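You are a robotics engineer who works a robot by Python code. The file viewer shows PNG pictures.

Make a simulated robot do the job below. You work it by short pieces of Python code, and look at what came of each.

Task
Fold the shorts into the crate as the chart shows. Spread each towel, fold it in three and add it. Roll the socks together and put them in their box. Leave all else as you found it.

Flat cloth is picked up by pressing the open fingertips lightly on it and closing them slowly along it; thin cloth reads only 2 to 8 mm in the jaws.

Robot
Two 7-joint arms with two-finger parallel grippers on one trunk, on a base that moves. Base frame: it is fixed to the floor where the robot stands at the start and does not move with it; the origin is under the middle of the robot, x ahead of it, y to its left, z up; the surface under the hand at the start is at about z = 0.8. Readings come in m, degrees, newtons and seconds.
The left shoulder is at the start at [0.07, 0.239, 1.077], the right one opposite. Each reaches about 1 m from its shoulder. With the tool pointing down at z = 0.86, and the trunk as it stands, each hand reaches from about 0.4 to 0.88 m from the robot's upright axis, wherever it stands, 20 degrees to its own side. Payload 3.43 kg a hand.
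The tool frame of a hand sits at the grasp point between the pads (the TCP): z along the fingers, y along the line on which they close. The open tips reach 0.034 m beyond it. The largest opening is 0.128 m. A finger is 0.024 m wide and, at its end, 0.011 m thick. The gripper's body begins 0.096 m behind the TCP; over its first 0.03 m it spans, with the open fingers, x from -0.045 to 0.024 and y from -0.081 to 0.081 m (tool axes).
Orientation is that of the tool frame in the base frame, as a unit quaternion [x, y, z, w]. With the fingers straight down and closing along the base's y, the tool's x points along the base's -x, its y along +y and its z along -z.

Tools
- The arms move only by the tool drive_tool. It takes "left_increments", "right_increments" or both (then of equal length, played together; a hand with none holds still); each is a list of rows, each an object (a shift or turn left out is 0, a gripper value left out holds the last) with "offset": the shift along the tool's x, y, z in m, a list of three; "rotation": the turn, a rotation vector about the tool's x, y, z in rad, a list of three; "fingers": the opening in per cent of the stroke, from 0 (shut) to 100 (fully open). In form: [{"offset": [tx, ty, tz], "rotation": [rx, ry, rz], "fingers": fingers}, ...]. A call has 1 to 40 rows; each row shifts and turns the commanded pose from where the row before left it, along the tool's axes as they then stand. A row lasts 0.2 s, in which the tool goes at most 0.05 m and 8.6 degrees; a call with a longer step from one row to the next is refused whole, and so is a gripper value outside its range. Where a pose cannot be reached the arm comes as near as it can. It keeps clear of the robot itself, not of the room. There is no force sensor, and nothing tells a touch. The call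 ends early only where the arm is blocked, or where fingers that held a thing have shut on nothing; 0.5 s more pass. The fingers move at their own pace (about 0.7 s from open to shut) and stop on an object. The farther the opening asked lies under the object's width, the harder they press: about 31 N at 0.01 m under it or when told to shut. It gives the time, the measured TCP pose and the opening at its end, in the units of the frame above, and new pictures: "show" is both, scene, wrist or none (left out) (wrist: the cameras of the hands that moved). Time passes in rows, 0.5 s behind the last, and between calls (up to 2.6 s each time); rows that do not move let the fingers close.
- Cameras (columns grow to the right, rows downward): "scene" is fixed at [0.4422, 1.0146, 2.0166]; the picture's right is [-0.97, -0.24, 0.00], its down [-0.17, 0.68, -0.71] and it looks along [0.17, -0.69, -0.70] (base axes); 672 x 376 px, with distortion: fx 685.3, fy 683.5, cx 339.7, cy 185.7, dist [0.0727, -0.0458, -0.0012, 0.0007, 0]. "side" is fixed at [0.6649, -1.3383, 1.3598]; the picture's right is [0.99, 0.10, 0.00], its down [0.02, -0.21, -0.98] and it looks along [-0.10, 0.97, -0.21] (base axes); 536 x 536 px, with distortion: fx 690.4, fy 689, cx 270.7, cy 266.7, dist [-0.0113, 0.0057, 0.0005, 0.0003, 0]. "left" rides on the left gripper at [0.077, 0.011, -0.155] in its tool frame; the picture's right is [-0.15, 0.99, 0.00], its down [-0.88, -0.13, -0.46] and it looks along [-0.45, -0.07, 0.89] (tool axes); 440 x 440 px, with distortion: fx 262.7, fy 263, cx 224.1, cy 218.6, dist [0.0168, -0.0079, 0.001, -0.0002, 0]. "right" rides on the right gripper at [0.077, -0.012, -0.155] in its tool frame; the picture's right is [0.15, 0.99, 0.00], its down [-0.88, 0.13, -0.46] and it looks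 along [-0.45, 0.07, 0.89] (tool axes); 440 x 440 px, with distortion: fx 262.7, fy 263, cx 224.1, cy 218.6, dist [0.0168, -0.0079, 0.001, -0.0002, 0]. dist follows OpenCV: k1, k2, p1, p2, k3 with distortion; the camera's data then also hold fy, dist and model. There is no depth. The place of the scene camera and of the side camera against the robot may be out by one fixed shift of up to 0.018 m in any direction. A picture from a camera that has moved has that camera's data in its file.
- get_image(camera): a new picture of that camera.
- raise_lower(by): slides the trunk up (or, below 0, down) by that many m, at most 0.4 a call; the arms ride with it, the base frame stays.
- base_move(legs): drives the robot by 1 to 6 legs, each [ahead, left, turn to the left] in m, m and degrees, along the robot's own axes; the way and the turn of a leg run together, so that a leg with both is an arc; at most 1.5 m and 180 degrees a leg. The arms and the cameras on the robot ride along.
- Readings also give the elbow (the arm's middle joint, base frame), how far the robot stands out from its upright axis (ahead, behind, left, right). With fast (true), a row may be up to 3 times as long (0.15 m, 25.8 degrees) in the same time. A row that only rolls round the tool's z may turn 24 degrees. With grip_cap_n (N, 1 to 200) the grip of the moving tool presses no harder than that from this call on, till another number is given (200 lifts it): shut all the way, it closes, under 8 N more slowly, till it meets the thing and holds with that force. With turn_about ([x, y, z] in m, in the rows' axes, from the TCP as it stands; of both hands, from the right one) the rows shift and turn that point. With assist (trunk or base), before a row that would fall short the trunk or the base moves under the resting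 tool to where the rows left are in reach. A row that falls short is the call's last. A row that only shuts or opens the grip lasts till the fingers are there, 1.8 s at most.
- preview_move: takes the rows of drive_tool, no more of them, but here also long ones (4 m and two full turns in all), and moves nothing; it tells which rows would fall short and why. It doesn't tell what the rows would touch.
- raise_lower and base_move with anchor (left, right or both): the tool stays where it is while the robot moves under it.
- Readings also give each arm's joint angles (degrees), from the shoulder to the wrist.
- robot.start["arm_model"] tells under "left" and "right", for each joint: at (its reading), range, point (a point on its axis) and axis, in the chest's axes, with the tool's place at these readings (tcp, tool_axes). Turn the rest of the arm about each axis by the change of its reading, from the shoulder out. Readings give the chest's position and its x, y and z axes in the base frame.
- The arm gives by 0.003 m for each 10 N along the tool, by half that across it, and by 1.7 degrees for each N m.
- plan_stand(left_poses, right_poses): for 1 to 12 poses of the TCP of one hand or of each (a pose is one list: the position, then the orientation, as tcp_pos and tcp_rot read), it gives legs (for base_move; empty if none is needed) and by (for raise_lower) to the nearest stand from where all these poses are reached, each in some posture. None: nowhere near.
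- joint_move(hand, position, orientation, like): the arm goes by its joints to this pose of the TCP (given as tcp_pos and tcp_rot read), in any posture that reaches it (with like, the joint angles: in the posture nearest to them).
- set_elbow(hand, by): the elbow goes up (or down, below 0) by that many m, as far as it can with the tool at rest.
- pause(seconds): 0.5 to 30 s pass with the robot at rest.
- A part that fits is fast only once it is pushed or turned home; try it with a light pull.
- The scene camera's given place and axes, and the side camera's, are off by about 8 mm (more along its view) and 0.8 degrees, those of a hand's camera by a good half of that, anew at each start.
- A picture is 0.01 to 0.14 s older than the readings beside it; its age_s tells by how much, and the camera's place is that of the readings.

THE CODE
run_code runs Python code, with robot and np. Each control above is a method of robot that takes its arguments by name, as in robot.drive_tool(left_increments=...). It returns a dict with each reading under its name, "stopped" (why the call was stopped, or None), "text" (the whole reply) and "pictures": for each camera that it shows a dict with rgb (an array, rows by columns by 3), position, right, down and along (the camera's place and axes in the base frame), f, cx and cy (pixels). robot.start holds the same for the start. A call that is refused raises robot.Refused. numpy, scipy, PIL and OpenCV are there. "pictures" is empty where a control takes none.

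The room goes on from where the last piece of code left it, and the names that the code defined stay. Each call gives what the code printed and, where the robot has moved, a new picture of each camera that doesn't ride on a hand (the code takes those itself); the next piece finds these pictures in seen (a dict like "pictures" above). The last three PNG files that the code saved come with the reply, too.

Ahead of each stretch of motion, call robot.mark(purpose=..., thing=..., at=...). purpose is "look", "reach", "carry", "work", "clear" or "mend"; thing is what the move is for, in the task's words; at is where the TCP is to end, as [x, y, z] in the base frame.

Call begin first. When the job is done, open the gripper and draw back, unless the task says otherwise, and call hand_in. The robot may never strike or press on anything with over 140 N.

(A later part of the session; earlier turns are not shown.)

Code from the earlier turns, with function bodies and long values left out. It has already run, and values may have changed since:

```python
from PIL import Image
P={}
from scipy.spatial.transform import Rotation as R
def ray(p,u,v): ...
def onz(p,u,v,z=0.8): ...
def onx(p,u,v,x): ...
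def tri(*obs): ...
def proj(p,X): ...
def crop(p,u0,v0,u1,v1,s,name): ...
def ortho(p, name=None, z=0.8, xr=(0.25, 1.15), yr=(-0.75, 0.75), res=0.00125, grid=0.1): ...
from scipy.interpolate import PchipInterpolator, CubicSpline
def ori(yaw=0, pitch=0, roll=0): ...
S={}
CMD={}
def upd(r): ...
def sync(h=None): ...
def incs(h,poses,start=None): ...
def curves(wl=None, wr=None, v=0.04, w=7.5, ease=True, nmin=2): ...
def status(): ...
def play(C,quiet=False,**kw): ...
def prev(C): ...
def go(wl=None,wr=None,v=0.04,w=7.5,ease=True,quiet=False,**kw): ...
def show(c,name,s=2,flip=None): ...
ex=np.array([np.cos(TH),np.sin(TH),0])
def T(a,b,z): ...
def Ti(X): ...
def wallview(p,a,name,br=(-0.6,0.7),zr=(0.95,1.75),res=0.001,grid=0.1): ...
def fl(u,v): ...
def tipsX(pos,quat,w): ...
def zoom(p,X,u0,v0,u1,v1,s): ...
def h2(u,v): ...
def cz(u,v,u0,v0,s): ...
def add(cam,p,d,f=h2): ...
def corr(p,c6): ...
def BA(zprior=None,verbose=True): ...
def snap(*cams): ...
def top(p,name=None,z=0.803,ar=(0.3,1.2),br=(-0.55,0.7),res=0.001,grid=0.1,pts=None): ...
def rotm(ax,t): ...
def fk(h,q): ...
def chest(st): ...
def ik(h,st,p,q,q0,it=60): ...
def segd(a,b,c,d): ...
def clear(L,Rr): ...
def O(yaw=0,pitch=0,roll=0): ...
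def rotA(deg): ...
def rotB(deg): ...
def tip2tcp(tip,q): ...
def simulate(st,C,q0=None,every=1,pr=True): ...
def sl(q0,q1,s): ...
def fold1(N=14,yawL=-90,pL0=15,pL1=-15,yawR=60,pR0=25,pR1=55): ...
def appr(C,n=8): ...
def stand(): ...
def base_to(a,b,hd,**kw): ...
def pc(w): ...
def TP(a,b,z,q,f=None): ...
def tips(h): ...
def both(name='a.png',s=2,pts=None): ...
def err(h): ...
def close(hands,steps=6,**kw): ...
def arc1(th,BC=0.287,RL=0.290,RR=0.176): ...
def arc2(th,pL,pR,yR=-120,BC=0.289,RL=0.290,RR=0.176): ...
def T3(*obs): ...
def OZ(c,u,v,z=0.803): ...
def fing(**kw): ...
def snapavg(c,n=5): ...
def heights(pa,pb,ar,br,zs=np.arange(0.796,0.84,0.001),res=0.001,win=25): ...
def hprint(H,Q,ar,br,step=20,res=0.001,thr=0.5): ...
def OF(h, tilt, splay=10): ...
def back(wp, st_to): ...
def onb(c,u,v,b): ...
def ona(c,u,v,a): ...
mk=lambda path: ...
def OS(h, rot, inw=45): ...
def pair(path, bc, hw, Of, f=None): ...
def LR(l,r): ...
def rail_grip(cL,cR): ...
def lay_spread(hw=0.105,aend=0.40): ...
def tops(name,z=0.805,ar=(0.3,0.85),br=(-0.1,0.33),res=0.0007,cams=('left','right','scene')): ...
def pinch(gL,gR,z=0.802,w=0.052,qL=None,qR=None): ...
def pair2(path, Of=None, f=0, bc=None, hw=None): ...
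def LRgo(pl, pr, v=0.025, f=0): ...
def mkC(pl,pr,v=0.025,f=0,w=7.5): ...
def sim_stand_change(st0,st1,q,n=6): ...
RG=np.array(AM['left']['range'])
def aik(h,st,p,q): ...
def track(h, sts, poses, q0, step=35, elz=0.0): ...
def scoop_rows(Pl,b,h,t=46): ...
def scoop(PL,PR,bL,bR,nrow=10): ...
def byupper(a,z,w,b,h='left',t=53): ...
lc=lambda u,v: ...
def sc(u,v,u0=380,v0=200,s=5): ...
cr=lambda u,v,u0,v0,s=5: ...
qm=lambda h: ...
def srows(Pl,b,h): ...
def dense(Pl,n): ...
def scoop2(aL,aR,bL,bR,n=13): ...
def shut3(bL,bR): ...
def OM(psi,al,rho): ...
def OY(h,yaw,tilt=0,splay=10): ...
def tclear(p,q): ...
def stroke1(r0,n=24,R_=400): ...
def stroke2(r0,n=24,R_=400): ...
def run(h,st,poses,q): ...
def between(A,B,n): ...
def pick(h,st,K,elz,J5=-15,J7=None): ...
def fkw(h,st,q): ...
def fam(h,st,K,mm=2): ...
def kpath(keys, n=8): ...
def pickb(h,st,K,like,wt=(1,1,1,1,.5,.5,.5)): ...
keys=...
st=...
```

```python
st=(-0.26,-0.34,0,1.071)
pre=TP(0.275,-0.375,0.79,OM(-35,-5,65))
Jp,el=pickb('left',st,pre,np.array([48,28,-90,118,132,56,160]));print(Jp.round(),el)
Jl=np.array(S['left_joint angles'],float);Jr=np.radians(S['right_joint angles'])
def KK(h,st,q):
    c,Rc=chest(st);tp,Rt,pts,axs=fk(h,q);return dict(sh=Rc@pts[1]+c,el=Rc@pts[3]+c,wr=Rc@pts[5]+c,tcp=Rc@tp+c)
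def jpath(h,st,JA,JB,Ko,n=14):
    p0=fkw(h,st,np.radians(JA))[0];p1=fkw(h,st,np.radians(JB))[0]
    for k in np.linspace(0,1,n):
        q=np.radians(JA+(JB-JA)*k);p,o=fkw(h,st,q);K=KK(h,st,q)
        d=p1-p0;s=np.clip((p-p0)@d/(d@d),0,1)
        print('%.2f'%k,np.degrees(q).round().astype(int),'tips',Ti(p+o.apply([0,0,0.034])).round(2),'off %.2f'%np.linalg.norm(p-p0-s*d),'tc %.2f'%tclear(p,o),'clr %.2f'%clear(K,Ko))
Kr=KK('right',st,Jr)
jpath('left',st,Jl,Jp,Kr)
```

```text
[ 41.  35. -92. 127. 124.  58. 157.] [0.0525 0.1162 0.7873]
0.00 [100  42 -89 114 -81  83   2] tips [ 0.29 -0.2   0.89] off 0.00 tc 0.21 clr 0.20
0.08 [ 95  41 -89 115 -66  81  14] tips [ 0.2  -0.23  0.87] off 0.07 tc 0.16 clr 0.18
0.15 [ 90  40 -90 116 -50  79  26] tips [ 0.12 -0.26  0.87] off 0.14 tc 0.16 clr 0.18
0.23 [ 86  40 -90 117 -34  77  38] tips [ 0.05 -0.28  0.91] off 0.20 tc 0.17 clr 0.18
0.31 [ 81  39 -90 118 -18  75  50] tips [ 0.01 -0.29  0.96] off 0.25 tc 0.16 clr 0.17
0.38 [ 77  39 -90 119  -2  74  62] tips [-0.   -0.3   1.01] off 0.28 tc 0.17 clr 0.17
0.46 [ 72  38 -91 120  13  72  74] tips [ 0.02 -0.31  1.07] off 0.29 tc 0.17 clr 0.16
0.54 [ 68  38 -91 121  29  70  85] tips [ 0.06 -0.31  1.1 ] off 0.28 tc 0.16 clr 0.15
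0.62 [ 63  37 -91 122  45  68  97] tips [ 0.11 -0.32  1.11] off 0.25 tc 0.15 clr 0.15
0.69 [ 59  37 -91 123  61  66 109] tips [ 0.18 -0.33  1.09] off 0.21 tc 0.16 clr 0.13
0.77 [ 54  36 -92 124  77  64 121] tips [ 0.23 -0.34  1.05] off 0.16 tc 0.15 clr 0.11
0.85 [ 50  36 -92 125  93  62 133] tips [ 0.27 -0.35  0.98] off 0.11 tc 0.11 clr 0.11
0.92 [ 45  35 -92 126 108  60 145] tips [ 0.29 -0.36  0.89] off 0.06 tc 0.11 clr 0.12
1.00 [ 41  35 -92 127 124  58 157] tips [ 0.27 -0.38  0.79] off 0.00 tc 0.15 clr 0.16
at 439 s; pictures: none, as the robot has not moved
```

```python
np.set_printoptions(suppress=True)
st=(-0.25,-0.34,0,1.071)
keys=[(0.345,-0.42,0.805,-35,-5,70),(0.345,-0.41,0.86,-38,-10,10),(0.36,-0.39,0.93,-45,-15,-70),(0.39,-0.38,0.99,-68,-15,-160),(0.42,-0.37,1.02,-90,0,-260),(0.43,-0.37,1.02,-95,22,-360),(0.44,-0.36,1.0,-88,30,-460)]
ps,kk=kpath(keys)
J0,el=pickb('left',st,ps[0],np.array([49,28,-89,121,141,57,160]));print(st,J0.round(),el)
Q=run('left',st,ps,np.radians(J0))
for i in range(0,len(Q),4): print(i,kk[i].round(2),np.degrees(Q[i][0]).round().astype(int),Ti(Q[i][1]['el']).round(2),'tc %.3f'%tclear(*ps[i][:2]))
print(len(Q),len(ps))
# after the base move
def at_stand(st):
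    out={}
    for h in('left','right'):
        p,o=fkw(h,st,np.radians(S[h+'_joint angles']));out[h]=(p,o,CMD[h][2])
    return out
A=at_stand(st)
for h in A: print(h,Ti(A[h][0]+A[h][1].apply([0,0,0.034])))
JM=np.array([80,42,-90,116,-30,28,55.]);p,o=fkw('left',st,np.radians(JM));z=Ti(o.apply([0,0,1]));print('M tips',Ti(p+o.apply([0,0,0.034])),'dir',z,np.degrees(np.arctan2(z[1],z[0])),np.degrees(-np.arcsin(z[2])))
WR=TP(0.44,-0.56,1.04,O(-100,-40))
Qr=run('right',st,between(A['right'],WR,12),np.radians(S['right_joint angles']));print(len(Qr),np.degrees(Qr[-1][0]).round(),Ti(Qr[-1][1]['el']))
Ql=run('left',st,between(A['left'],(p,o,0),14),np.radians(S['left_joint angles']));print(len(Ql),np.degrees(Ql[-1][0]).round(),Ti(Ql[-1][1]['el']),np.degrees((A['left'][1].inv()*o).magnitude()))
pre=TP(0.275,-0.375,0.79,OM(-35,-5,65))
Jp,el=pickb('left',st,pre,np.array([44,28,-88,118,132,56,160]));print(Jp.round(),el)
jpath('left',st,np.degrees(Ql[-1][0]),Jp,Qr[-1][1])
```

```text
(-0.25, -0.34, 0, 1.071) [ 48.  28. -91. 119. 131.  57. 163.] [0.111  0.071  0.8024]
0 [  0.34  -0.42   0.8  -35.    -5.    70.  ] [ 47  28 -91 119 131  56 164] [0.11 0.07 0.81] tc 0.081
4 [  0.34  -0.42   0.83 -36.1   -7.5   42.32] [ 55  29 -98 120 129  60 142] [0.13 0.08 0.84] tc 0.064
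8 [  0.34  -0.41   0.86 -38.   -10.    10.  ] [  63   29 -105  122  128   64  116] [0.16 0.08 0.89] tc 0.059
12 [  0.35  -0.4    0.89 -40.68 -13.12 -27.98] [  73   30 -113  123  126   66   87] [0.18 0.09 0.95] tc 0.078
16 [  0.36  -0.39   0.93 -45.   -15.   -70.  ] [  84   31 -122  123  124   67   57] [0.2  0.09 1.02] tc 0.073
20 [   0.37   -0.38    0.96  -55.03  -15.   -113.75] [  97   31 -131  119  116   61   33] [0.2 0.1 1.1] tc 0.057
24 [   0.39   -0.38    0.99  -68.    -15.   -160.  ] [ 105   30 -138  110   97   58   15] [0.19 0.09 1.15] tc 0.047
28 [   0.41   -0.37    1.01  -80.79   -9.73 -209.34] [ 111   27 -143   98   77   58   -7] [0.19 0.08 1.19] tc 0.080
32 [   0.42   -0.37    1.02  -90.      0.   -260.  ] [ 114   24 -144   87   59   59  -35] [0.19 0.06 1.21] tc 0.133
36 [   0.43   -0.37    1.02  -93.52   11.76 -310.  ] [ 117   23 -142   82   43   56  -70] [0.19 0.05 1.23] tc 0.167
40 [   0.43   -0.37    1.02  -95.     22.   -360.  ] [ 118   23 -136   78   25   53 -105] [0.18 0.05 1.24] tc 0.225
44 [   0.44   -0.37    1.01  -93.12   27.34 -410.  ] [ 116   26 -128   79    9   49 -142] [0.18 0.06 1.23] tc 0.202
48 [   0.44   -0.36    1.    -88.     30.   -460.  ] [ 109   31 -114   83  -15   43 -172] [0.18 0.1  1.19] tc 0.190
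49 49
left [ 0.3018 -0.1987  0.8905]
right [ 0.287  -0.4935  0.9048]
M tips [ 0.2246 -0.4125  0.9366] dir [-0.1853 -0.9607 -0.2066] -100.9171556611978 11.923177583326348
12 [ 97.  47. -74.  79. -61.  83. -44.] [ 0.129  -0.8712  1.121 ]
14 [ 76.  42. -85. 116. -37.  30.  61.] [0.1487 0.1608 0.9933] 118.18660262884435
[ 41.  35. -94. 128. 123.  60. 157.] [0.0612 0.1163 0.7863]
0.00 [ 76  42 -85 116 -37  30  61] tips [ 0.22 -0.41  0.94] off 0.00 tc 0.11 clr 0.26
0.08 [ 73  41 -85 117 -25  32  69] tips [ 0.19 -0.42  0.94] off 0.04 tc 0.10 clr 0.28
0.15 [ 71  41 -86 118 -12  35  76] tips [ 0.15 -0.42  0.95] off 0.07 tc 0.09 clr 0.30
0.23 [ 68  40 -87 119   0  37  83] tips [ 0.13 -0.42  0.97] off 0.09 tc 0.13 clr 0.30
0.31 [ 65  40 -87 120  12  39  91] tips [ 0.12 -0.41  0.99] off 0.10 tc 0.13 clr 0.29
0.38 [ 62  39 -88 121  25  41  98] tips [ 0.13 -0.41  1.01] off 0.11 tc 0.13 clr 0.28
0.46 [ 60  39 -89 122  37  44 105] tips [ 0.14 -0.4   1.03] off 0.11 tc 0.14 clr 0.29
0.54 [ 57  38 -90 123  49  46 113] tips [ 0.16 -0.39  1.03] off 0.09 tc 0.14 clr 0.30
0.62 [ 54  37 -90 124  62  48 120] tips [ 0.19 -0.39  1.02] off 0.07 tc 0.16 clr 0.29
0.69 [ 52  37 -91 125  74  51 127] tips [ 0.22 -0.38  1.  ] off 0.05 tc 0.14 clr 0.28
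0.77 [ 49  36 -92 126  86  53 135] tips [ 0.25 -0.38  0.97] off 0.02 tc 0.11 clr 0.28
0.85 [ 46  36 -92 126  99  55 142] tips [ 0.27 -0.38  0.92] off 0.02 tc 0.11 clr 0.29
0.92 [ 44  35 -93 127 111  57 149] tips [ 0.28 -0.38  0.86] off 0.02 tc 0.12 clr 0.31
1.00 [ 41  35 -94 128 123  60 157] tips [ 0.27 -0.38  0.79] off 0.00 tc 0.15 clr 0.35
at 439 s; pictures: none, as the robot has not moved
```

```python
robot.mark(purpose='reach',thing="the socks' toes",at=[float(x) for x in pre[0]])
r=base_to(-0.25,-0.34,0)
st=stand()
pM,oM=fkw('left',st,np.radians(JM))
WR=TP(0.44,-0.56,1.04,O(-100,-40),pc(0.085))
C=curves([(pM,oM,pc(0.06))],[WR],v=0.045,w=8.2)
prev(C);print(simulate(st,C,every=4)[1:])
```

```text
stopped None stand [-0.259 -0.338 -0.1    1.071]
16 rows: every row is in reach
0  l e0.000 [ 99  40 -89 111 -79  83   3] el[0.15 0.15 1.13] r e0.000 [102  44 -90 116 -81  83  17] el[ 0.13 -0.85  1.14] clr 0.200
4  l e0.000 [ 94  38 -87 103 -61  80  18] el[0.17 0.14 1.1 ] r e0.000 [101  47 -85 108 -77  81   0] el[ 0.12 -0.87  1.13] clr 0.214
8  l e0.000 [ 88  39 -85 102 -48  68  34] el[0.16 0.14 1.06] r e0.000 [ 99  49 -81  98 -71  80 -17] el[ 0.11 -0.88  1.13] clr 0.231
12  l e0.000 [ 80  41 -84 109 -40  48  51] el[0.15 0.16 1.02] r e0.000 [ 98  48 -77  86 -65  81 -34] el[ 0.11 -0.87  1.12] clr 0.250
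15  l e0.000 [ 76  42 -85 116 -37  30  61] el[0.14 0.16 0.99] r e0.000 [ 97  46 -74  76 -61  84 -45] el[ 0.13 -0.86  1.12] clr 0.269
(np.float64(0.0001972131632609077), np.float64(0.19982053746977757))
at 441 s; pictures: scene, side
```

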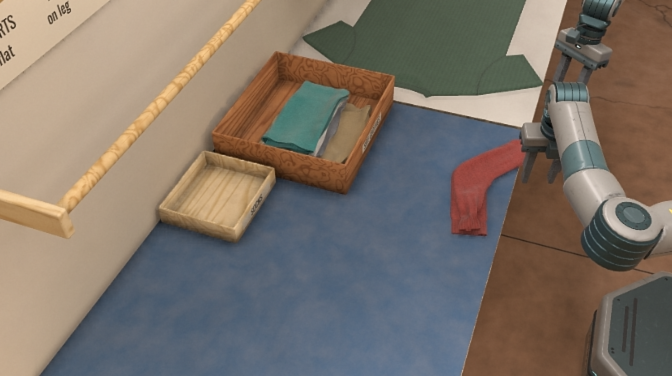

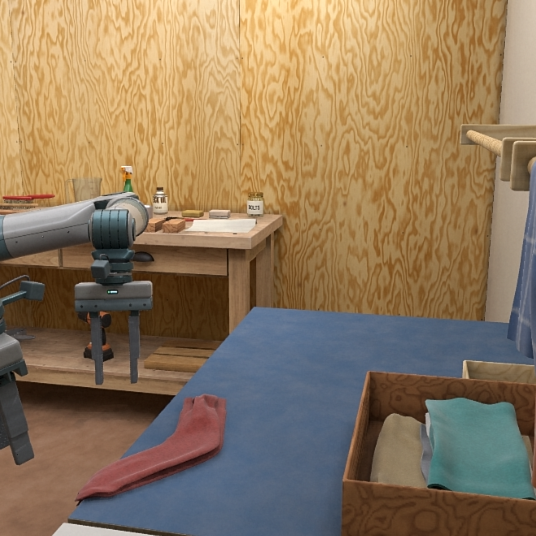

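```python
R0=dict(P)
snap();both('a.png')
crop(P['scene'],470,110,570,210,8,'b.png')
R1=dict(P)
```

```text
at 441 s; pictures: a.png, b.png
```

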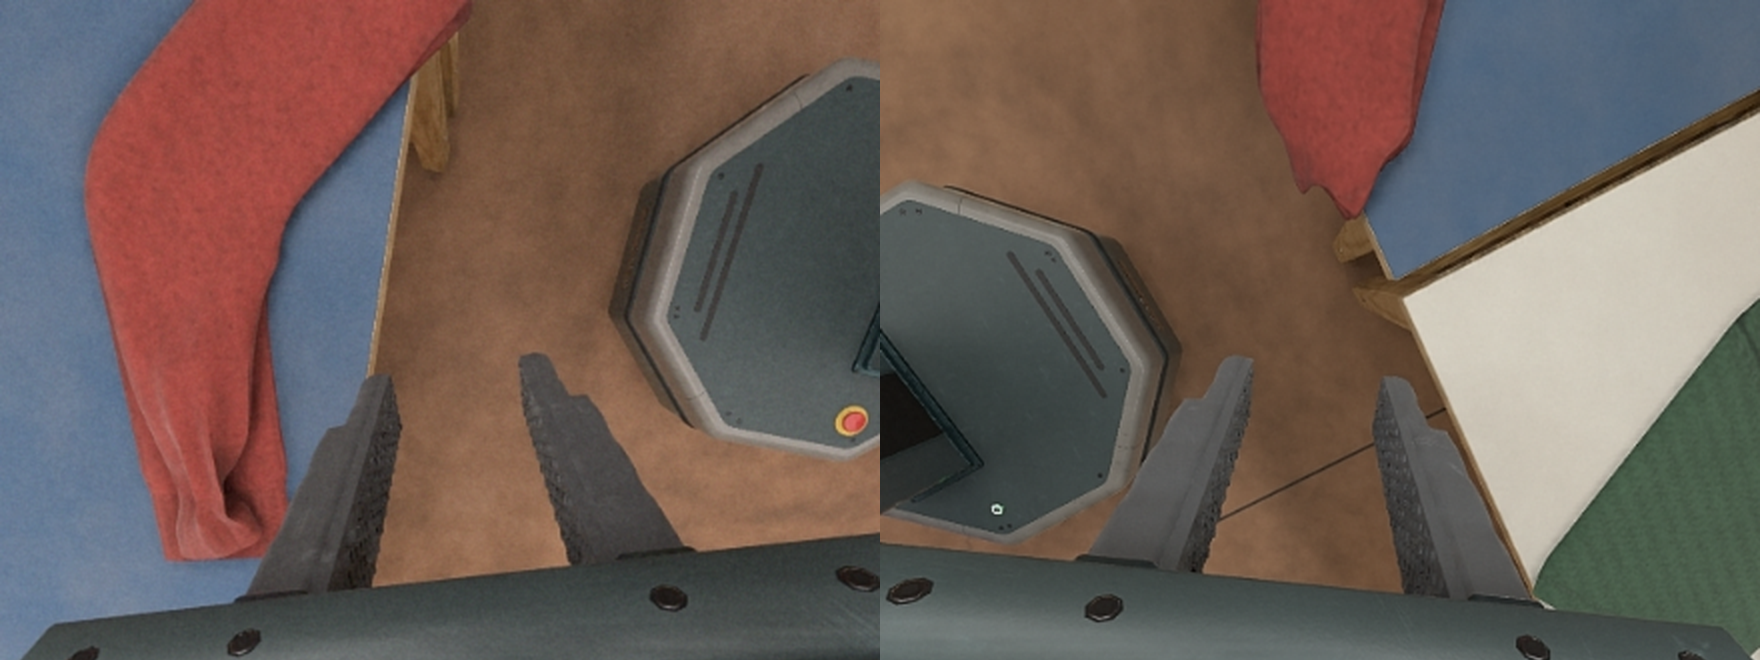

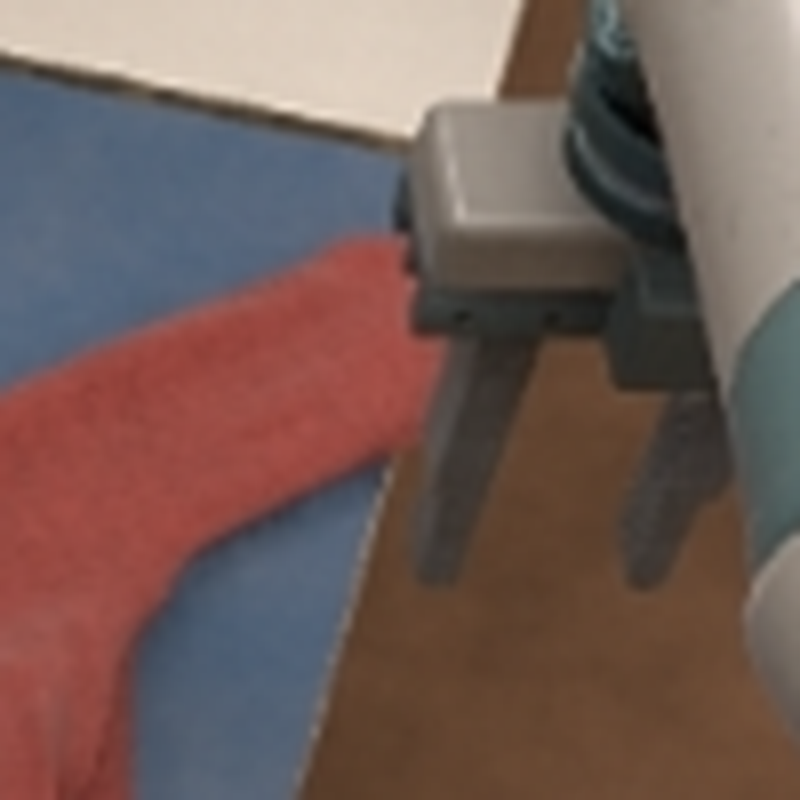

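```python
play(C)
st=stand()
Jp,el=pickb('left',st,pre,np.array([44,28,-88,118,132,56,160]));print(Jp.round(),el)
jpath('left',st,np.array(S['left_joint angles']),Jp,KK('right',st,np.radians(S['right_joint angles'])),n=9)
snap();both('a.png');R2=dict(P)
```

```text
left [0.1806, -0.4005, 0.9434] err mm [0.7 0.4 0.1] deg 0.3 w 0.0602 J [76.6, 42.5, -85.2, 117.7, -37.0, 29.1, 61.5] elb [0.161, 0.148, 0.995]
right [0.3715, -0.6255, 1.0657] err mm [ 0.7 -0.3 -0.3] deg 0.1 w 0.0843 J [97.6, 46.9, -73.8, 78.7, -60.7, 83.5, -43.4] elb [0.0309, -0.88, 1.121]
clock 444.6 base [-0.2935, -0.3085, -6.3] chest [-0.286, -0.3114, 1.0706]
[ 41.  34. -93. 127. 124.  59. 157.] [0.0557 0.1163 0.7869]
0.00 [ 77  42 -85 118 -37  29  62] tips [ 0.21 -0.41  0.94] off 0.00 tc 0.11 clr 0.27
0.12 [ 72  41 -86 119 -17  33  73] tips [ 0.15 -0.42  0.95] off 0.05 tc 0.10 clr 0.30
0.25 [ 68  40 -87 120   3  37  85] tips [ 0.12 -0.41  0.98] off 0.09 tc 0.14 clr 0.29
0.38 [ 63  39 -88 121  23  40  97] tips [ 0.11 -0.41  1.01] off 0.10 tc 0.14 clr 0.28
0.50 [ 59  38 -89 123  44  44 109] tips [ 0.14 -0.4   1.03] off 0.09 tc 0.15 clr 0.30
0.62 [ 54  37 -90 124  64  48 121] tips [ 0.19 -0.39  1.02] off 0.06 tc 0.17 clr 0.29
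0.75 [ 50  36 -91 125  84  51 133] tips [ 0.24 -0.38  0.98] off 0.02 tc 0.13 clr 0.27
0.88 [ 46  35 -92 126 104  55 145] tips [ 0.27 -0.38  0.9 ] off 0.02 tc 0.11 clr 0.29
1.00 [ 41  34 -93 127 124  59 157] tips [ 0.27 -0.38  0.79] off 0.00 tc 0.15 clr 0.35
at 445 s; pictures: scene, side, a.png
```

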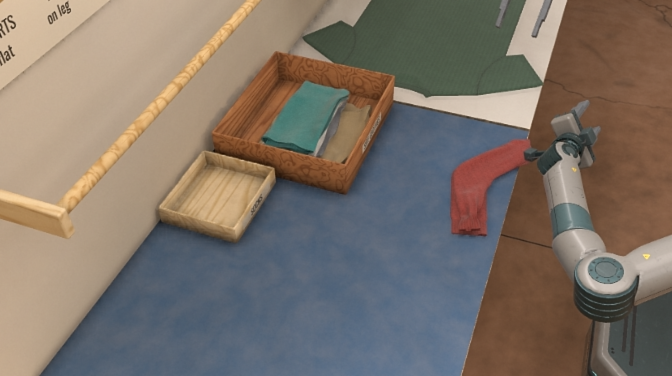

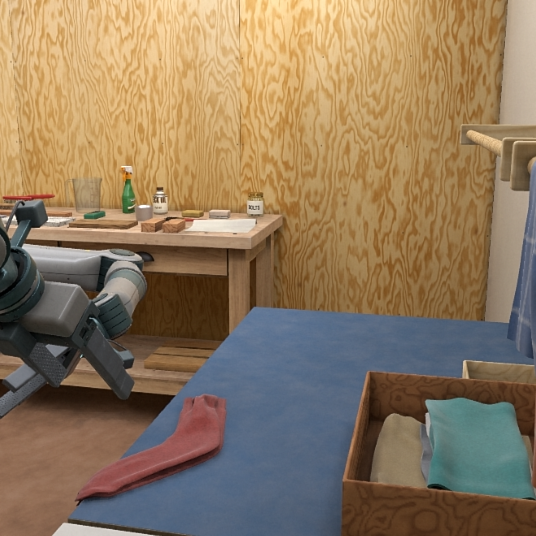

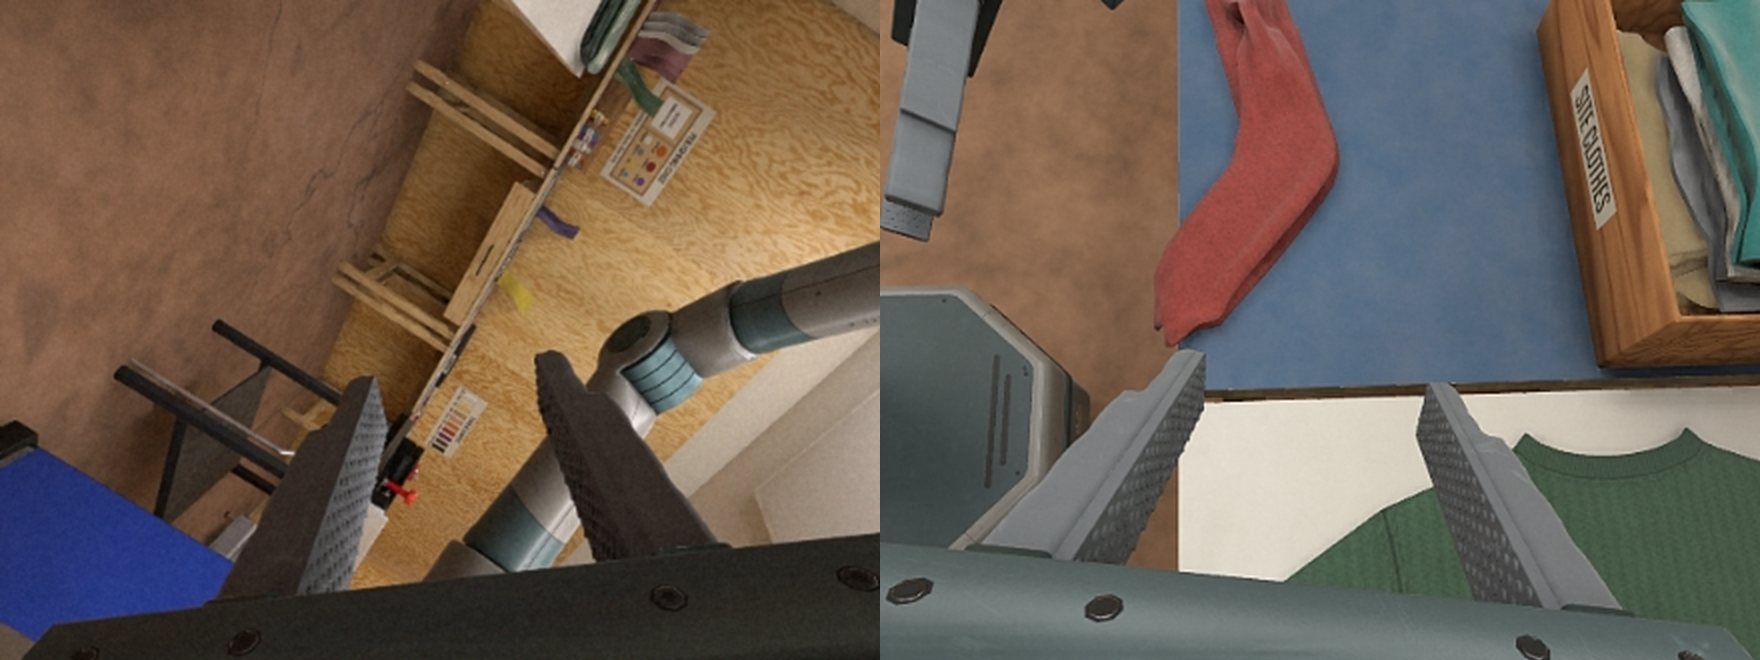

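```python
r=robot.joint_move(hand='left',position=[float(x) for x in pre[0]],orientation=[float(x) for x in pre[1].as_quat()],like=[float(x) for x in Jp]);upd(r);print(r['stopped'])
CMD['left']=(pre[0],pre[1],CMD['left'][2]);status()
snap();both('a.png');R3=dict(P)
```

```text
None
left [0.2071, -0.3803, 0.787] err mm [-0.3 -0.1 -0. ] deg 0.2 w 0.0602 J [67.6, 26.3, -126.6, 128.1, -54.6, -84.3, -5.2] elb [0.179, 0.047, 0.902]
right [0.3716, -0.6259, 1.0656] err mm [ 0.8 -0.7 -0.4] deg 0.0 w 0.0843 J [97.5, 46.9, -73.8, 78.7, -60.8, 83.5, -43.4] elb [0.031, -0.879, 1.122]
clock 448.2 base [-0.2935, -0.3085, -6.3] chest [-0.2863, -0.3117, 1.0708]
at 448 s; pictures: scene, side, a.png
```

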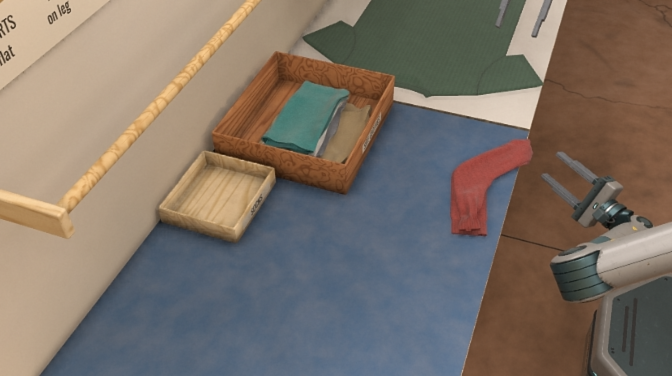

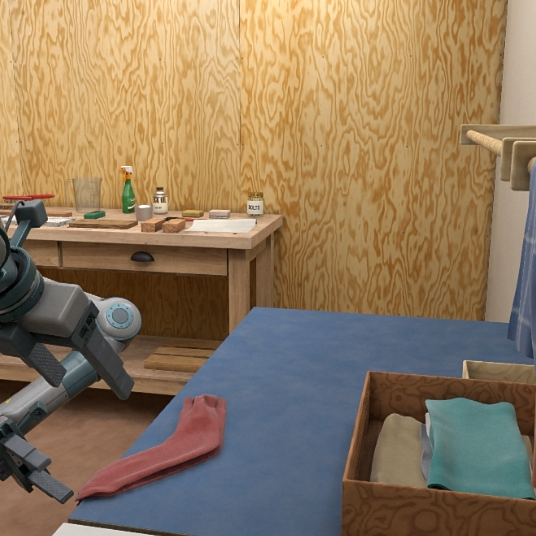

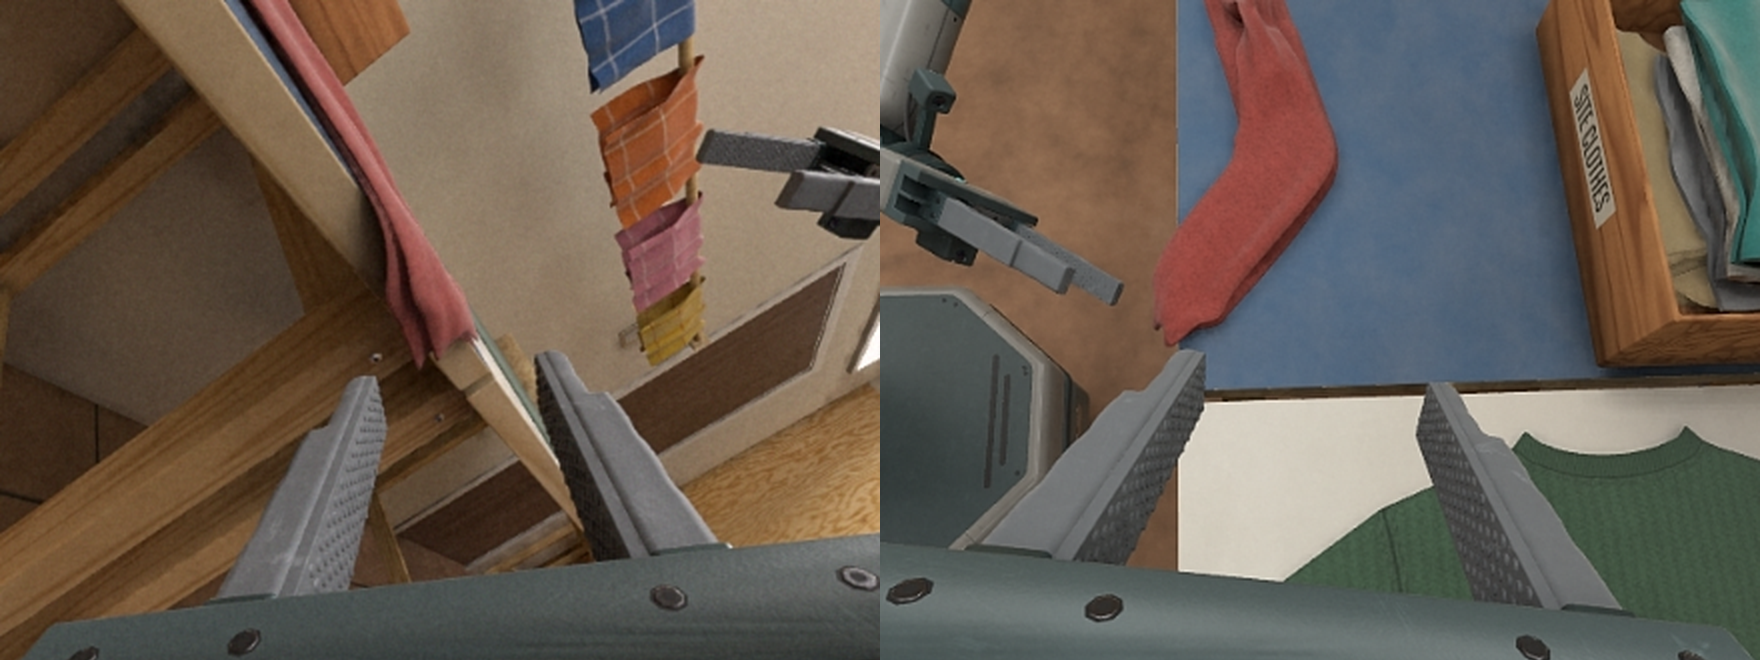

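```python
print(r['text'][:1200])
crop(P['left'],150,70,290,210,7,'a.png')
crop(P['right'],100,90,220,190,8,'b.png')
crop(P['scene'],490,120,560,190,10,'c.png')
st=stand()
for d in (0,-180):
    keys=[(0.345,-0.42,0.805,-35,-5,65),(0.345,-0.41,0.86,-38,-10,10),(0.36,-0.39,0.93,-45,-15,-70),(0.39,-0.38,0.99,-68,-15,-160),(0.42,-0.37,1.02,-90,0,-260),(0.43,-0.37,1.02,-95,18,-360),(0.44,-0.36,1.0,-92,22,-440)]
    keys=[k[:5]+(k[5]+d,) for k in keys]
    ps,kk=kpath(keys)
    q=np.radians(S['left_joint angles'])
    if d: 
        app=[TP(*(np.array([0.275,-0.375,0.79])+k*np.array([0.07,-0.045,0.015])),OM(-35,-5,65+180*k)) for k in np.linspace(0,1,12)]
        Q=run('left',st,app,q);print('approach',len(Q),np.degrees(Q[-1][0]).round(),Ti(Q[-1][1]['el']));q=Q[-1][0]
    Q=run('left',st,ps,q)
    for i in range(0,len(Q),4): print(i,kk[i].round(2),np.degrees(Q[i][0]).round().astype(int),Ti(Q[i][1]['el']).round(2),'tc %.3f'%tclear(*ps[i][:2]))
    print(len(Q),len(ps),kk[len(Q)-1])
```

```text
clock: 448.2
left_tcp_pos: [0.2071, -0.3803, 0.787]
left_tcp_rot: [0.662, 0.138, 0.443, 0.589]
left_gripper_width: 0.0602
left_joint angles: [67.6, 26.3, -126.6, 128.1, -54.6, -84.3, -5.2]
left_elbow: [0.179, 0.047, 0.902]
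right_tcp_pos: [0.3716, -0.6259, 1.0656]
right_tcp_rot: [0.751, 0.564, 0.273, -0.205]
right_gripper_width: 0.0843
right_joint angles: [97.5, 46.9, -73.8, 78.7, -60.8, 83.5, -43.4]
right_elbow: [0.031, -0.879, 1.122]
trunk travel left (down, up): [-0.551, 0.389]
robot x, y, heading: [-0.2935, -0.3085, -6.3]
stands out: [0.75, 0.3, 0.49, 0.61]
chest position: [-0.2863, -0.3117, 1.0708]
chest axes: [[0.9941, -0.1083, -0.0041], [0.1083, 0.9941, 0.0009], [0.004, -0.0013, 1.0]]
0 [  0.34  -0.42   0.8  -35.    -5.    65.  ] [  72   21 -122  117  -46  -77    0] [0.19 0.03 0.93] tc 0.078
4 [  0.34  -0.42   0.83 -36.1   -7.5   40.34] [  79   20 -127  119  -46  -81  -19] [0.21 0.02 0.97] tc 0.064
8 [  0.34  -0.41   0.86 -38.   -10.    10.  ] [  86   17 -135  121  -46  -86  -43] [0.22 0.   1.02] tc 0.059
12 [  0.35  -0.4    0.89 -40.68 -13.12 -27.56] [  96   13 -144  122  -47  -91  -70] [ 0.23 -0.02  1.09] tc 0.078
16 [  0.36  -0.39   0.93 -45.   -15.   -70.  ] [ 102   15 -147  122  -50  -88 -106] [ 0.22 -0.01  1.13] tc 0.073
20 [   0.37   -0.38    0.96  -55.03  -15.   -113.75] [ 106   21 -147  118  -61  -75 -138] [0.21 0.03 1.16] tc 0.057
24 [   0.39   -0.38    0.99  -68.    -15.   -160.  ] [ 109   24 -147  108  -80  -66 -163] [0.19 0.06 1.18] tc 0.047
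28 [   0.41   -0.37    1.01  -80.79   -9.55 -209.34] [  94   38 -112   96 -129  -38 -172] [0.17 0.14 1.08] tc 0.081
31 49 [   0.41460938   -0.37109375    1.0171875   -86.47083333   -4.64488636
 -234.75328947]
approach 12 [ 39.  27. -80. 117. -48. -48. 151.] [0.0644 0.0668 0.7685]
0 [   0.34   -0.42    0.8   -35.     -5.   -115.  ] [ 39  27 -80 117 -48 -48 151] [0.06 0.07 0.77] tc 0.079
4 [   0.34   -0.42    0.83  -36.1    -7.5  -139.66] [ 46  29 -86 119 -50 -52 133] [0.09 0.08 0.8 ] tc 0.064
8 [   0.34   -0.41    0.86  -38.    -10.   -170.  ] [ 54  31 -93 121 -51 -55 110] [0.12 0.09 0.84] tc 0.059
12 [   0.35   -0.4     0.89  -40.68  -13.12 -207.56] [  64   32 -101  122  -54  -57   82] [0.15 0.1  0.9 ] tc 0.074
16 [   0.36   -0.39    0.93  -45.    -15.   -250.  ] [  75   34 -110  122  -56  -57   51] [0.17 0.11 0.97] tc 0.060
20 [   0.37   -0.38    0.96  -55.03  -15.   -293.75] [  88   36 -118  118  -66  -50   29] [0.17 0.13 1.04] tc 0.056
24 [   0.39   -0.38    0.99  -68.    -15.   -340.  ] [  96   36 -124  108  -89  -45   15] [0.17 0.13 1.09] tc 0.090
28 [   0.41   -0.37    1.01  -80.79   -9.55 -389.34] [ 103   33 -128   96 -114  -47   -1] [0.18 0.11 1.14] tc 0.121
32 [   0.42   -0.37    1.02  -90.      0.   -440.  ] [ 107   30 -129   85 -136  -51  -26] [0.18 0.09 1.16] tc 0.133
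36 [   0.43   -0.37    1.02  -93.52   10.23 -491.39] [ 108   29 -124   79 -155  -51  -60] [0.18 0.08 1.18] tc 0.161
40 [   0.43   -0.37    1.02  -95.     18.   -540.  ] [ 111   27 -125   76 -164  -52  -99] [0.18 0.07 1.2 ] tc 0.178
44 [   0.44   -0.37    1.01  -94.38   20.82 -582.36] [ 113   26 -127   76 -164  -52 -141] [0.18 0.06 1.21] tc 0.188
48 49 [   0.43875      -0.36186523    1.00373047  -92.79882812   21.91761364
 -611.07855903]
at 448 s; pictures: a.png, b.png, c.png
```

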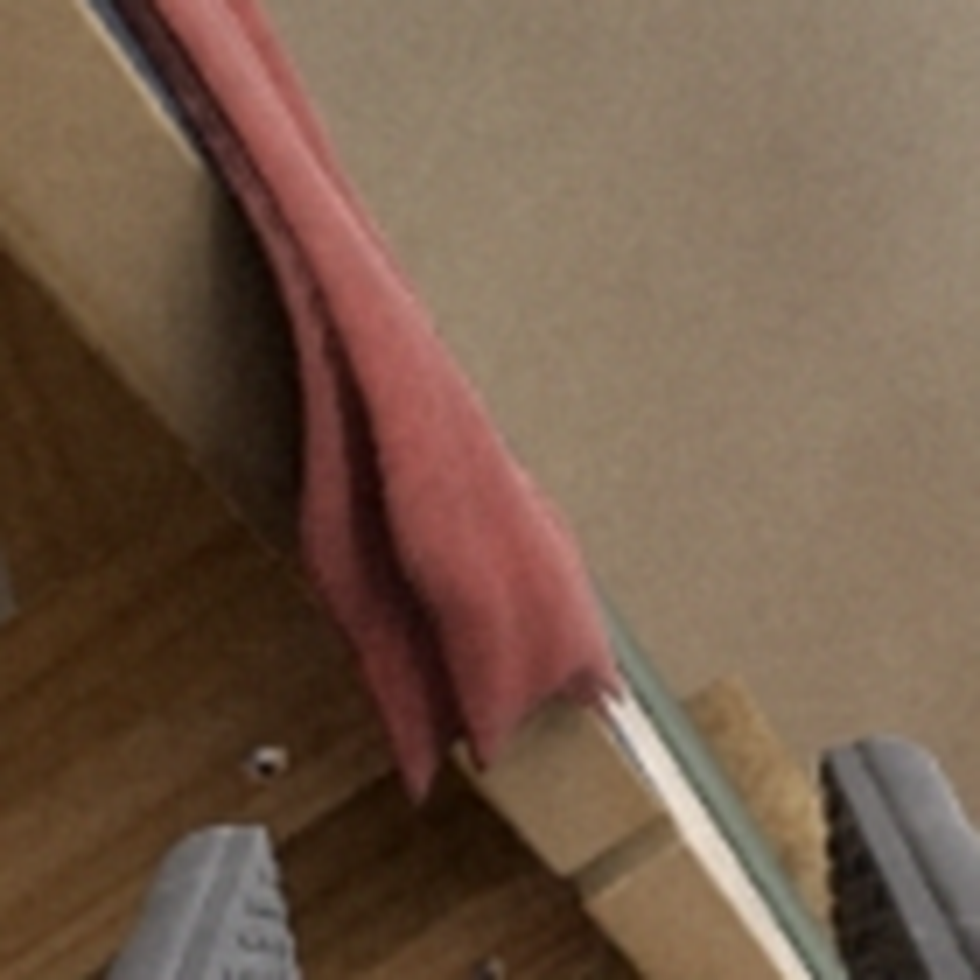

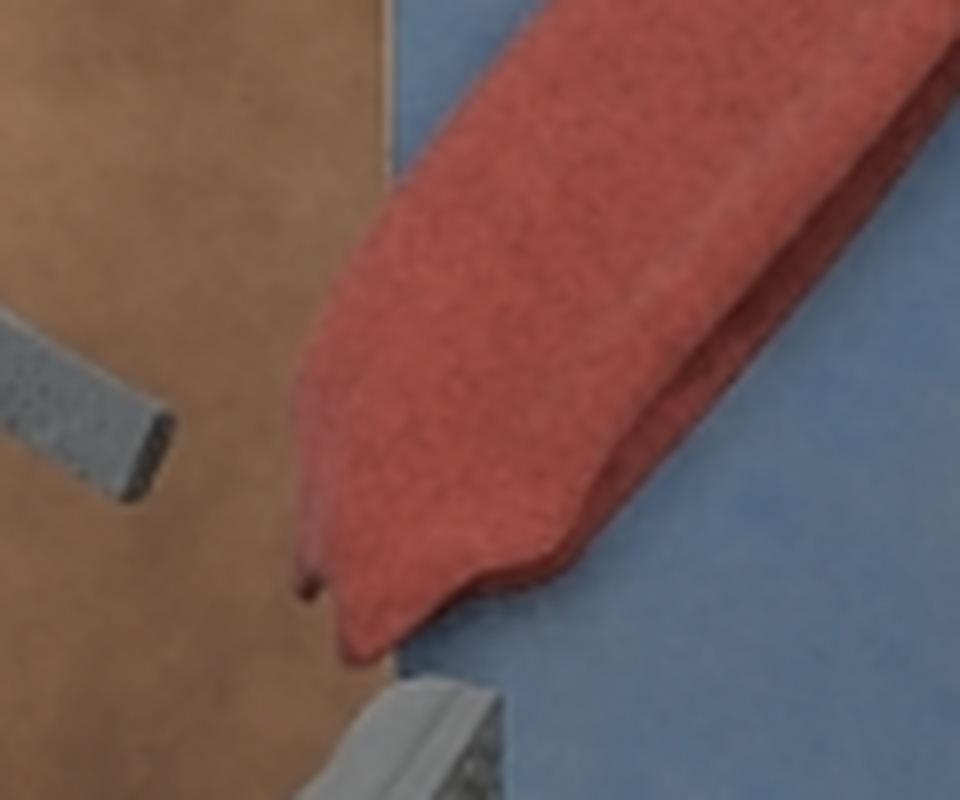

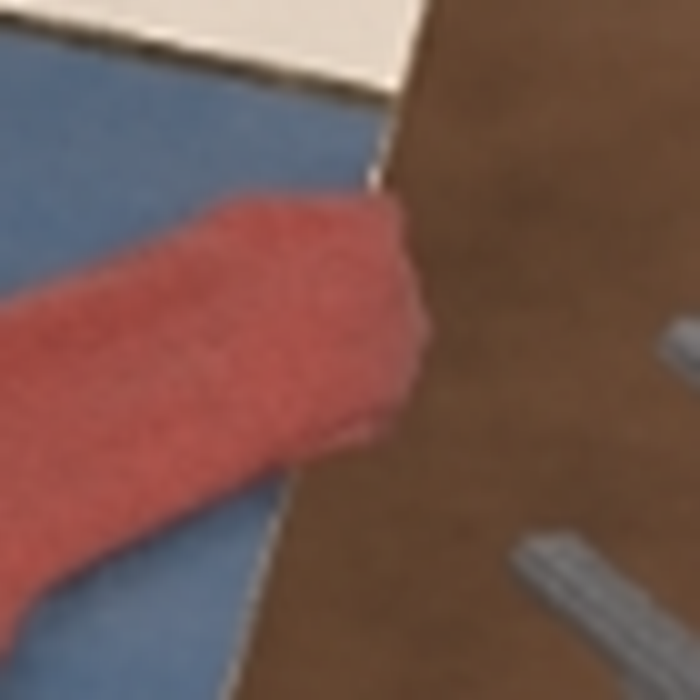

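```python
L=lambda u,v:(P['left'],)+cr(u,v,150,70,7)
Rr=lambda u,v:(P['right'],)+cr(u,v,100,90,8)
Sd=lambda u,v:(P['side'],)+cr(u,v,55,380,6)
Sc=lambda u,v:(P['scene'],)+cr(u,v,490,120,10)
print('up outer tip',T3(L(618,700),Rr(358,660)),T3(Rr(358,660),Sd(123,720)))
print('up inner tip',T3(L(482,770),Rr(305,597)))
print('lo inner tip?',T3(L(420,800),Rr(305,597)),T3(L(420,800),Sd(132,752)),T3(L(482,770),Sd(132,752)))
print('lo shoulder',T3(L(305,545),Sc(370,436)))
print('up shoulder',T3(L(400,560),Sc(395,408)))
print('up inner tip scene',T3(L(482,770),Sc(430,328)),T3(L(420,800),Sc(430,328)))
print('table corner',OZ('right',*cr(1180*0+0,0,0,0,1),0.8005))
# table edge from right and left cameras
for u,v in[(390,20),(392,170),(398,670)]: print('edge R',OZ('right',*cr(u,v,100,90,8),0.8005))
def ona(c,u,v,a):
    o,d=ray(P[c],u,v);return Ti(o+d*(a-o@ex)/(d@ex))
for u,v in[(80,0),(195,160),(600,705),(665,815)]: print('edge top L',ona('left',*cr(u,v,150,70,7),0.353))
for u,v in[(0,235),(250,520),(460,755),(565,875)]: print('edge bottom L',ona('left',*cr(u,v,150,70,7),0.353))
print(Ti(P['left']['position']),Ti(P['right']['position']))
crop(R1['right'],180,10,290,125,8,'a.png')
crop(P['side'],40,460,130,520,10,'b.png')
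```

```text
up outer tip (array([ 0.3424, -0.4368,  0.8042]), [0.001, 0.001]) (array([ 0.3406, -0.4377,  0.8033]), [0.0011, 0.0011])
up inner tip (array([ 0.3265, -0.4131,  0.7837]), [0.0004, 0.0004])
lo inner tip? (array([ 0.3247, -0.4088,  0.7745]), [0.0005, 0.0005]) (array([ 0.3248, -0.4083,  0.7746]), [0.0001, 0.0001]) (array([ 0.3317, -0.4195,  0.7826]), [0.0007, 0.0007])
lo shoulder (array([ 0.3322, -0.3657,  0.7845]), [0.0002, 0.0002])
up shoulder (array([ 0.3274, -0.3709,  0.7925]), [0.0009, 0.0009])
up inner tip scene (array([ 0.3249, -0.4118,  0.7847]), [0.0012, 0.0012]) (array([ 0.3268, -0.4161,  0.7768]), [0.0049, 0.0049])
table corner [ 0.0772 -0.0806  0.8005]
edge R [ 0.349  -0.2784  0.8005]
edge R [ 0.3491 -0.3174  0.8005]
edge R [ 0.3493 -0.4384  0.8005]
edge top L [ 0.353  -0.3092  0.7996]
edge top L [ 0.353  -0.3301  0.7996]
edge top L [ 0.353  -0.4465  0.801 ]
edge top L [ 0.353  -0.4819  0.799 ]
edge bottom L [ 0.353  -0.3233  0.7774]
edge bottom L [ 0.353  -0.3747  0.7775]
edge bottom L [ 0.353  -0.4374  0.778 ]
edge bottom L [ 0.353  -0.4807  0.778 ]
[ 0.1558 -0.2114  0.814 ] [ 0.4235 -0.6213  1.2346]
at 448 s; pictures: a.png, b.png
```

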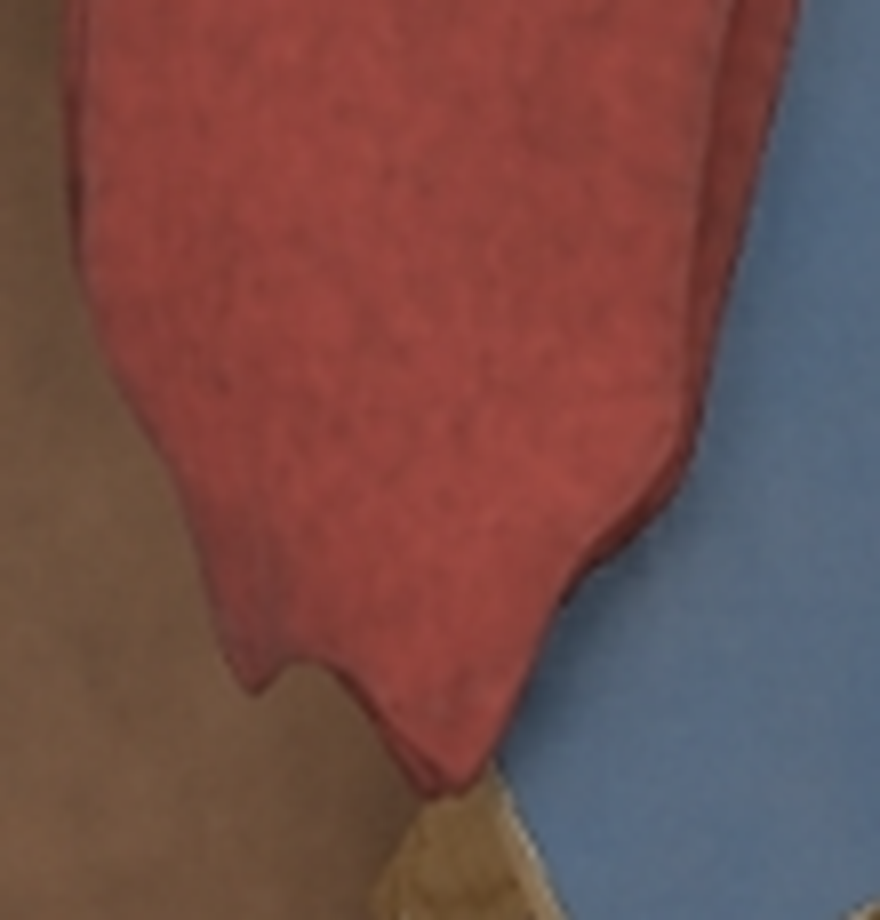

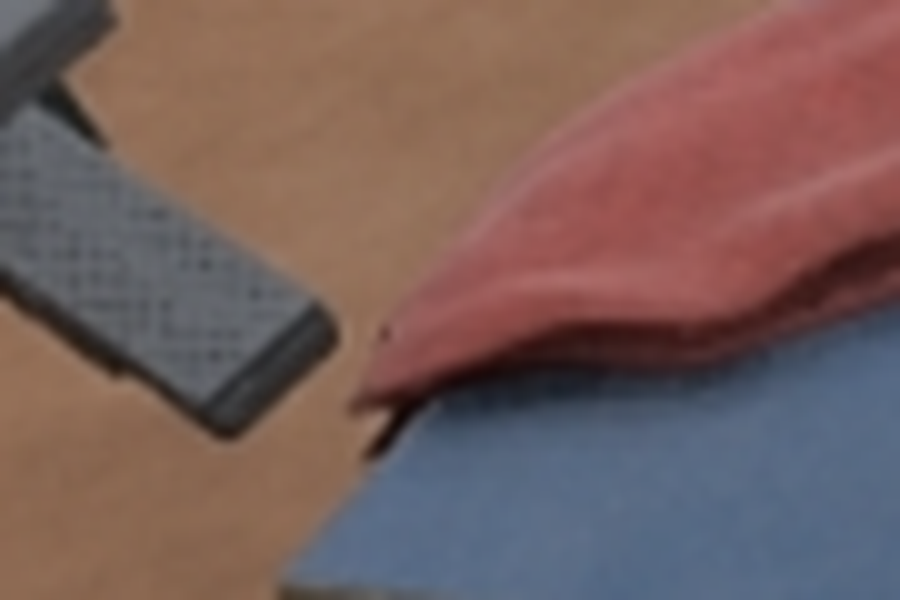

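```python
def LP(a,b,z,q,w):
    n=q.apply([0,1,0]);n=n*np.sign(n[2])
    return (tip2tcp(T(a,b,z)+n*w/2,q),q,pc(w))
def fingerpts(p,q,w):
    out=[]
    for s in(1,-1):
        for x in(-0.012,0.012):
            for y,z in((0,0.034),(0.011,0.034),(0.018,0.0),(0,0)):
                out.append(p+q.apply([x,s*(w/2+y),z]))
    return Ti(np.array(out))
def edgeclr(p,q,w):
    X=fingerpts(p,q,w);da=np.maximum(0.349-X[:,0],0);dz=np.maximum(np.maximum(X[:,2]-0.8005,0.778-X[:,2]),0);return np.hypot(da,dz).min()
p0,q0,f0=CMD['left']
wts=np.array([.5,1,1,1,1,1,1,1,1,.6]);ang=np.cumsum(wts)/wts.sum()*195
roll=[(p0,q0*R.from_rotvec([0,0,-np.radians(x)]),pc(0.068)) for x in ang]
qc=OM(-37,-5,-100)
W0=LP(0.295,-0.362,0.757,qc,0.068);W1=LP(0.337,-0.385,0.764,qc,0.068)
keep=CMD['left'];CMD['left']=roll[-1]
C=curves([W0,W1],None,v=0.018);CMD['left']=keep
C={'left':roll+C['left']}
print([round(edgeclr(p,q,0.068),3) for p,q,f in C['left']],min(tclear(p,q) for p,q,f in C['left']))
prev(C);q,e,c=simulate(stand(),C,every=4);print(e,c)
```

```text
[np.float64(0.063), np.float64(0.07), np.float64(0.062), np.float64(0.052), np.float64(0.048), np.float64(0.048), np.float64(0.047), np.float64(0.051), np.float64(0.06), np.float64(0.065), np.float64(0.058), np.float64(0.045), np.float64(0.032), np.float64(0.019), np.float64(0.013)] 0.09759999999999996
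15 rows: every row is in reach
0  l e0.000 [  66   27 -124  127  -55  -81    6] el[0.16 0.07 0.9 ] r e0.000 [ 97  46 -74  76 -61  84 -45] el[ 0.13 -0.86  1.12] clr 0.349
4  l e0.000 [  52   33 -106  127  -56  -68   81] el[0.1  0.11 0.83] r e0.000 [ 97  46 -74  76 -61  84 -45] el[ 0.13 -0.86  1.12] clr 0.349
8  l e0.000 [ 37  35 -88 127 -56 -55 157] el[0.03 0.12 0.78] r e0.000 [ 97  46 -74  76 -61  84 -45] el[ 0.13 -0.86  1.12] clr 0.349
12  l e0.000 [ 37  36 -82 123 -54 -46 172] el[0.03 0.13 0.78] r e0.000 [ 97  46 -74  76 -61  84 -45] el[ 0.13 -0.86  1.12] clr 0.344
14  l e0.000 [ 39  33 -81 120 -51 -46 171] el[0.05 0.11 0.78] r e0.000 [ 97  46 -74  76 -61  84 -45] el[ 0.13 -0.86  1.12] clr 0.320
0.0002641937872058383 0.3198621898810163
at 448 s; pictures: scene, side
```

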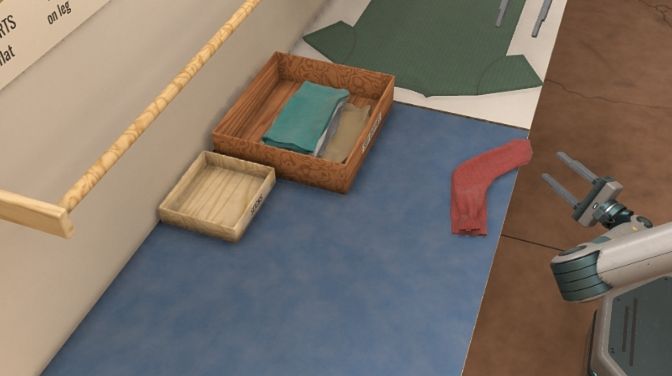

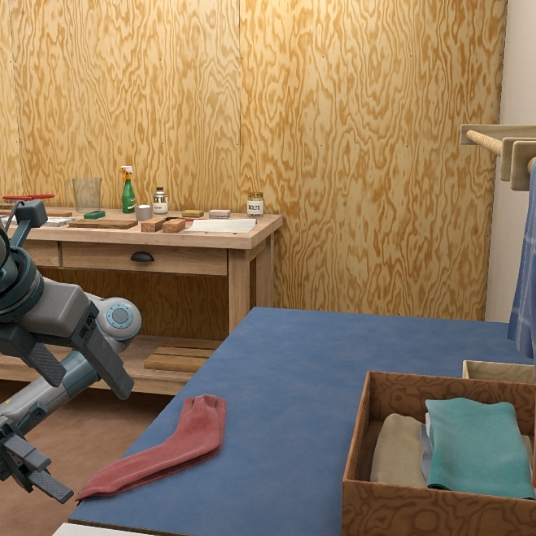

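```python
ang=np.cumsum(wts)/wts.sum()*185
roll=[(p0,q0*R.from_rotvec([0,0,-np.radians(x)]),pc(0.068)) for x in ang]
qc=OM(-37,-6,-110)
W0=LP(0.295,-0.362,0.756,qc,0.068);W1=LP(0.335,-0.385,0.763,qc,0.068)
keep=CMD['left'];CMD['left']=roll[-1]
C=curves([W0,W1],None,v=0.018);CMD['left']=keep
C={'left':roll+C['left']}
print([float(round(edgeclr(p,q,0.068),3)) for p,q,f in C['left']])
r=prev(C)
if 'every row' in r['text']:
    robot.mark(purpose='reach',thing="the socks' toes",at=[float(x) for x in W1[0]])
    play(C);snap();both('a.png');crop(P['left'],140,90,320,270,5,'b.png');crop(P['right'],80,70,220,190,7,'c.png')
```

```text
[0.063, 0.07, 0.063, 0.054, 0.048, 0.047, 0.047, 0.048, 0.056, 0.061, 0.055, 0.044, 0.032, 0.02, 0.013]
15 rows: every row is in reach
left [0.2561, -0.4022, 0.7913] err mm [-0.3 -0.2  0.1] deg 0.1 w 0.0683 J [30.2, 31.2, -72.6, 121.0, -51.6, -40.2, 154.5] elb [0.026, 0.092, 0.745]
right [0.3716, -0.6259, 1.0657] err mm [ 0.8 -0.7 -0.3] deg 0.0 w 0.0843 J [97.5, 46.9, -73.8, 78.6, -60.8, 83.5, -43.4] elb [0.032, -0.879, 1.122]
clock 451.7 base [-0.2935, -0.3085, -6.3] chest [-0.2866, -0.3117, 1.0709]
at 452 s; pictures: scene, side, a.png, b.png, c.png
```

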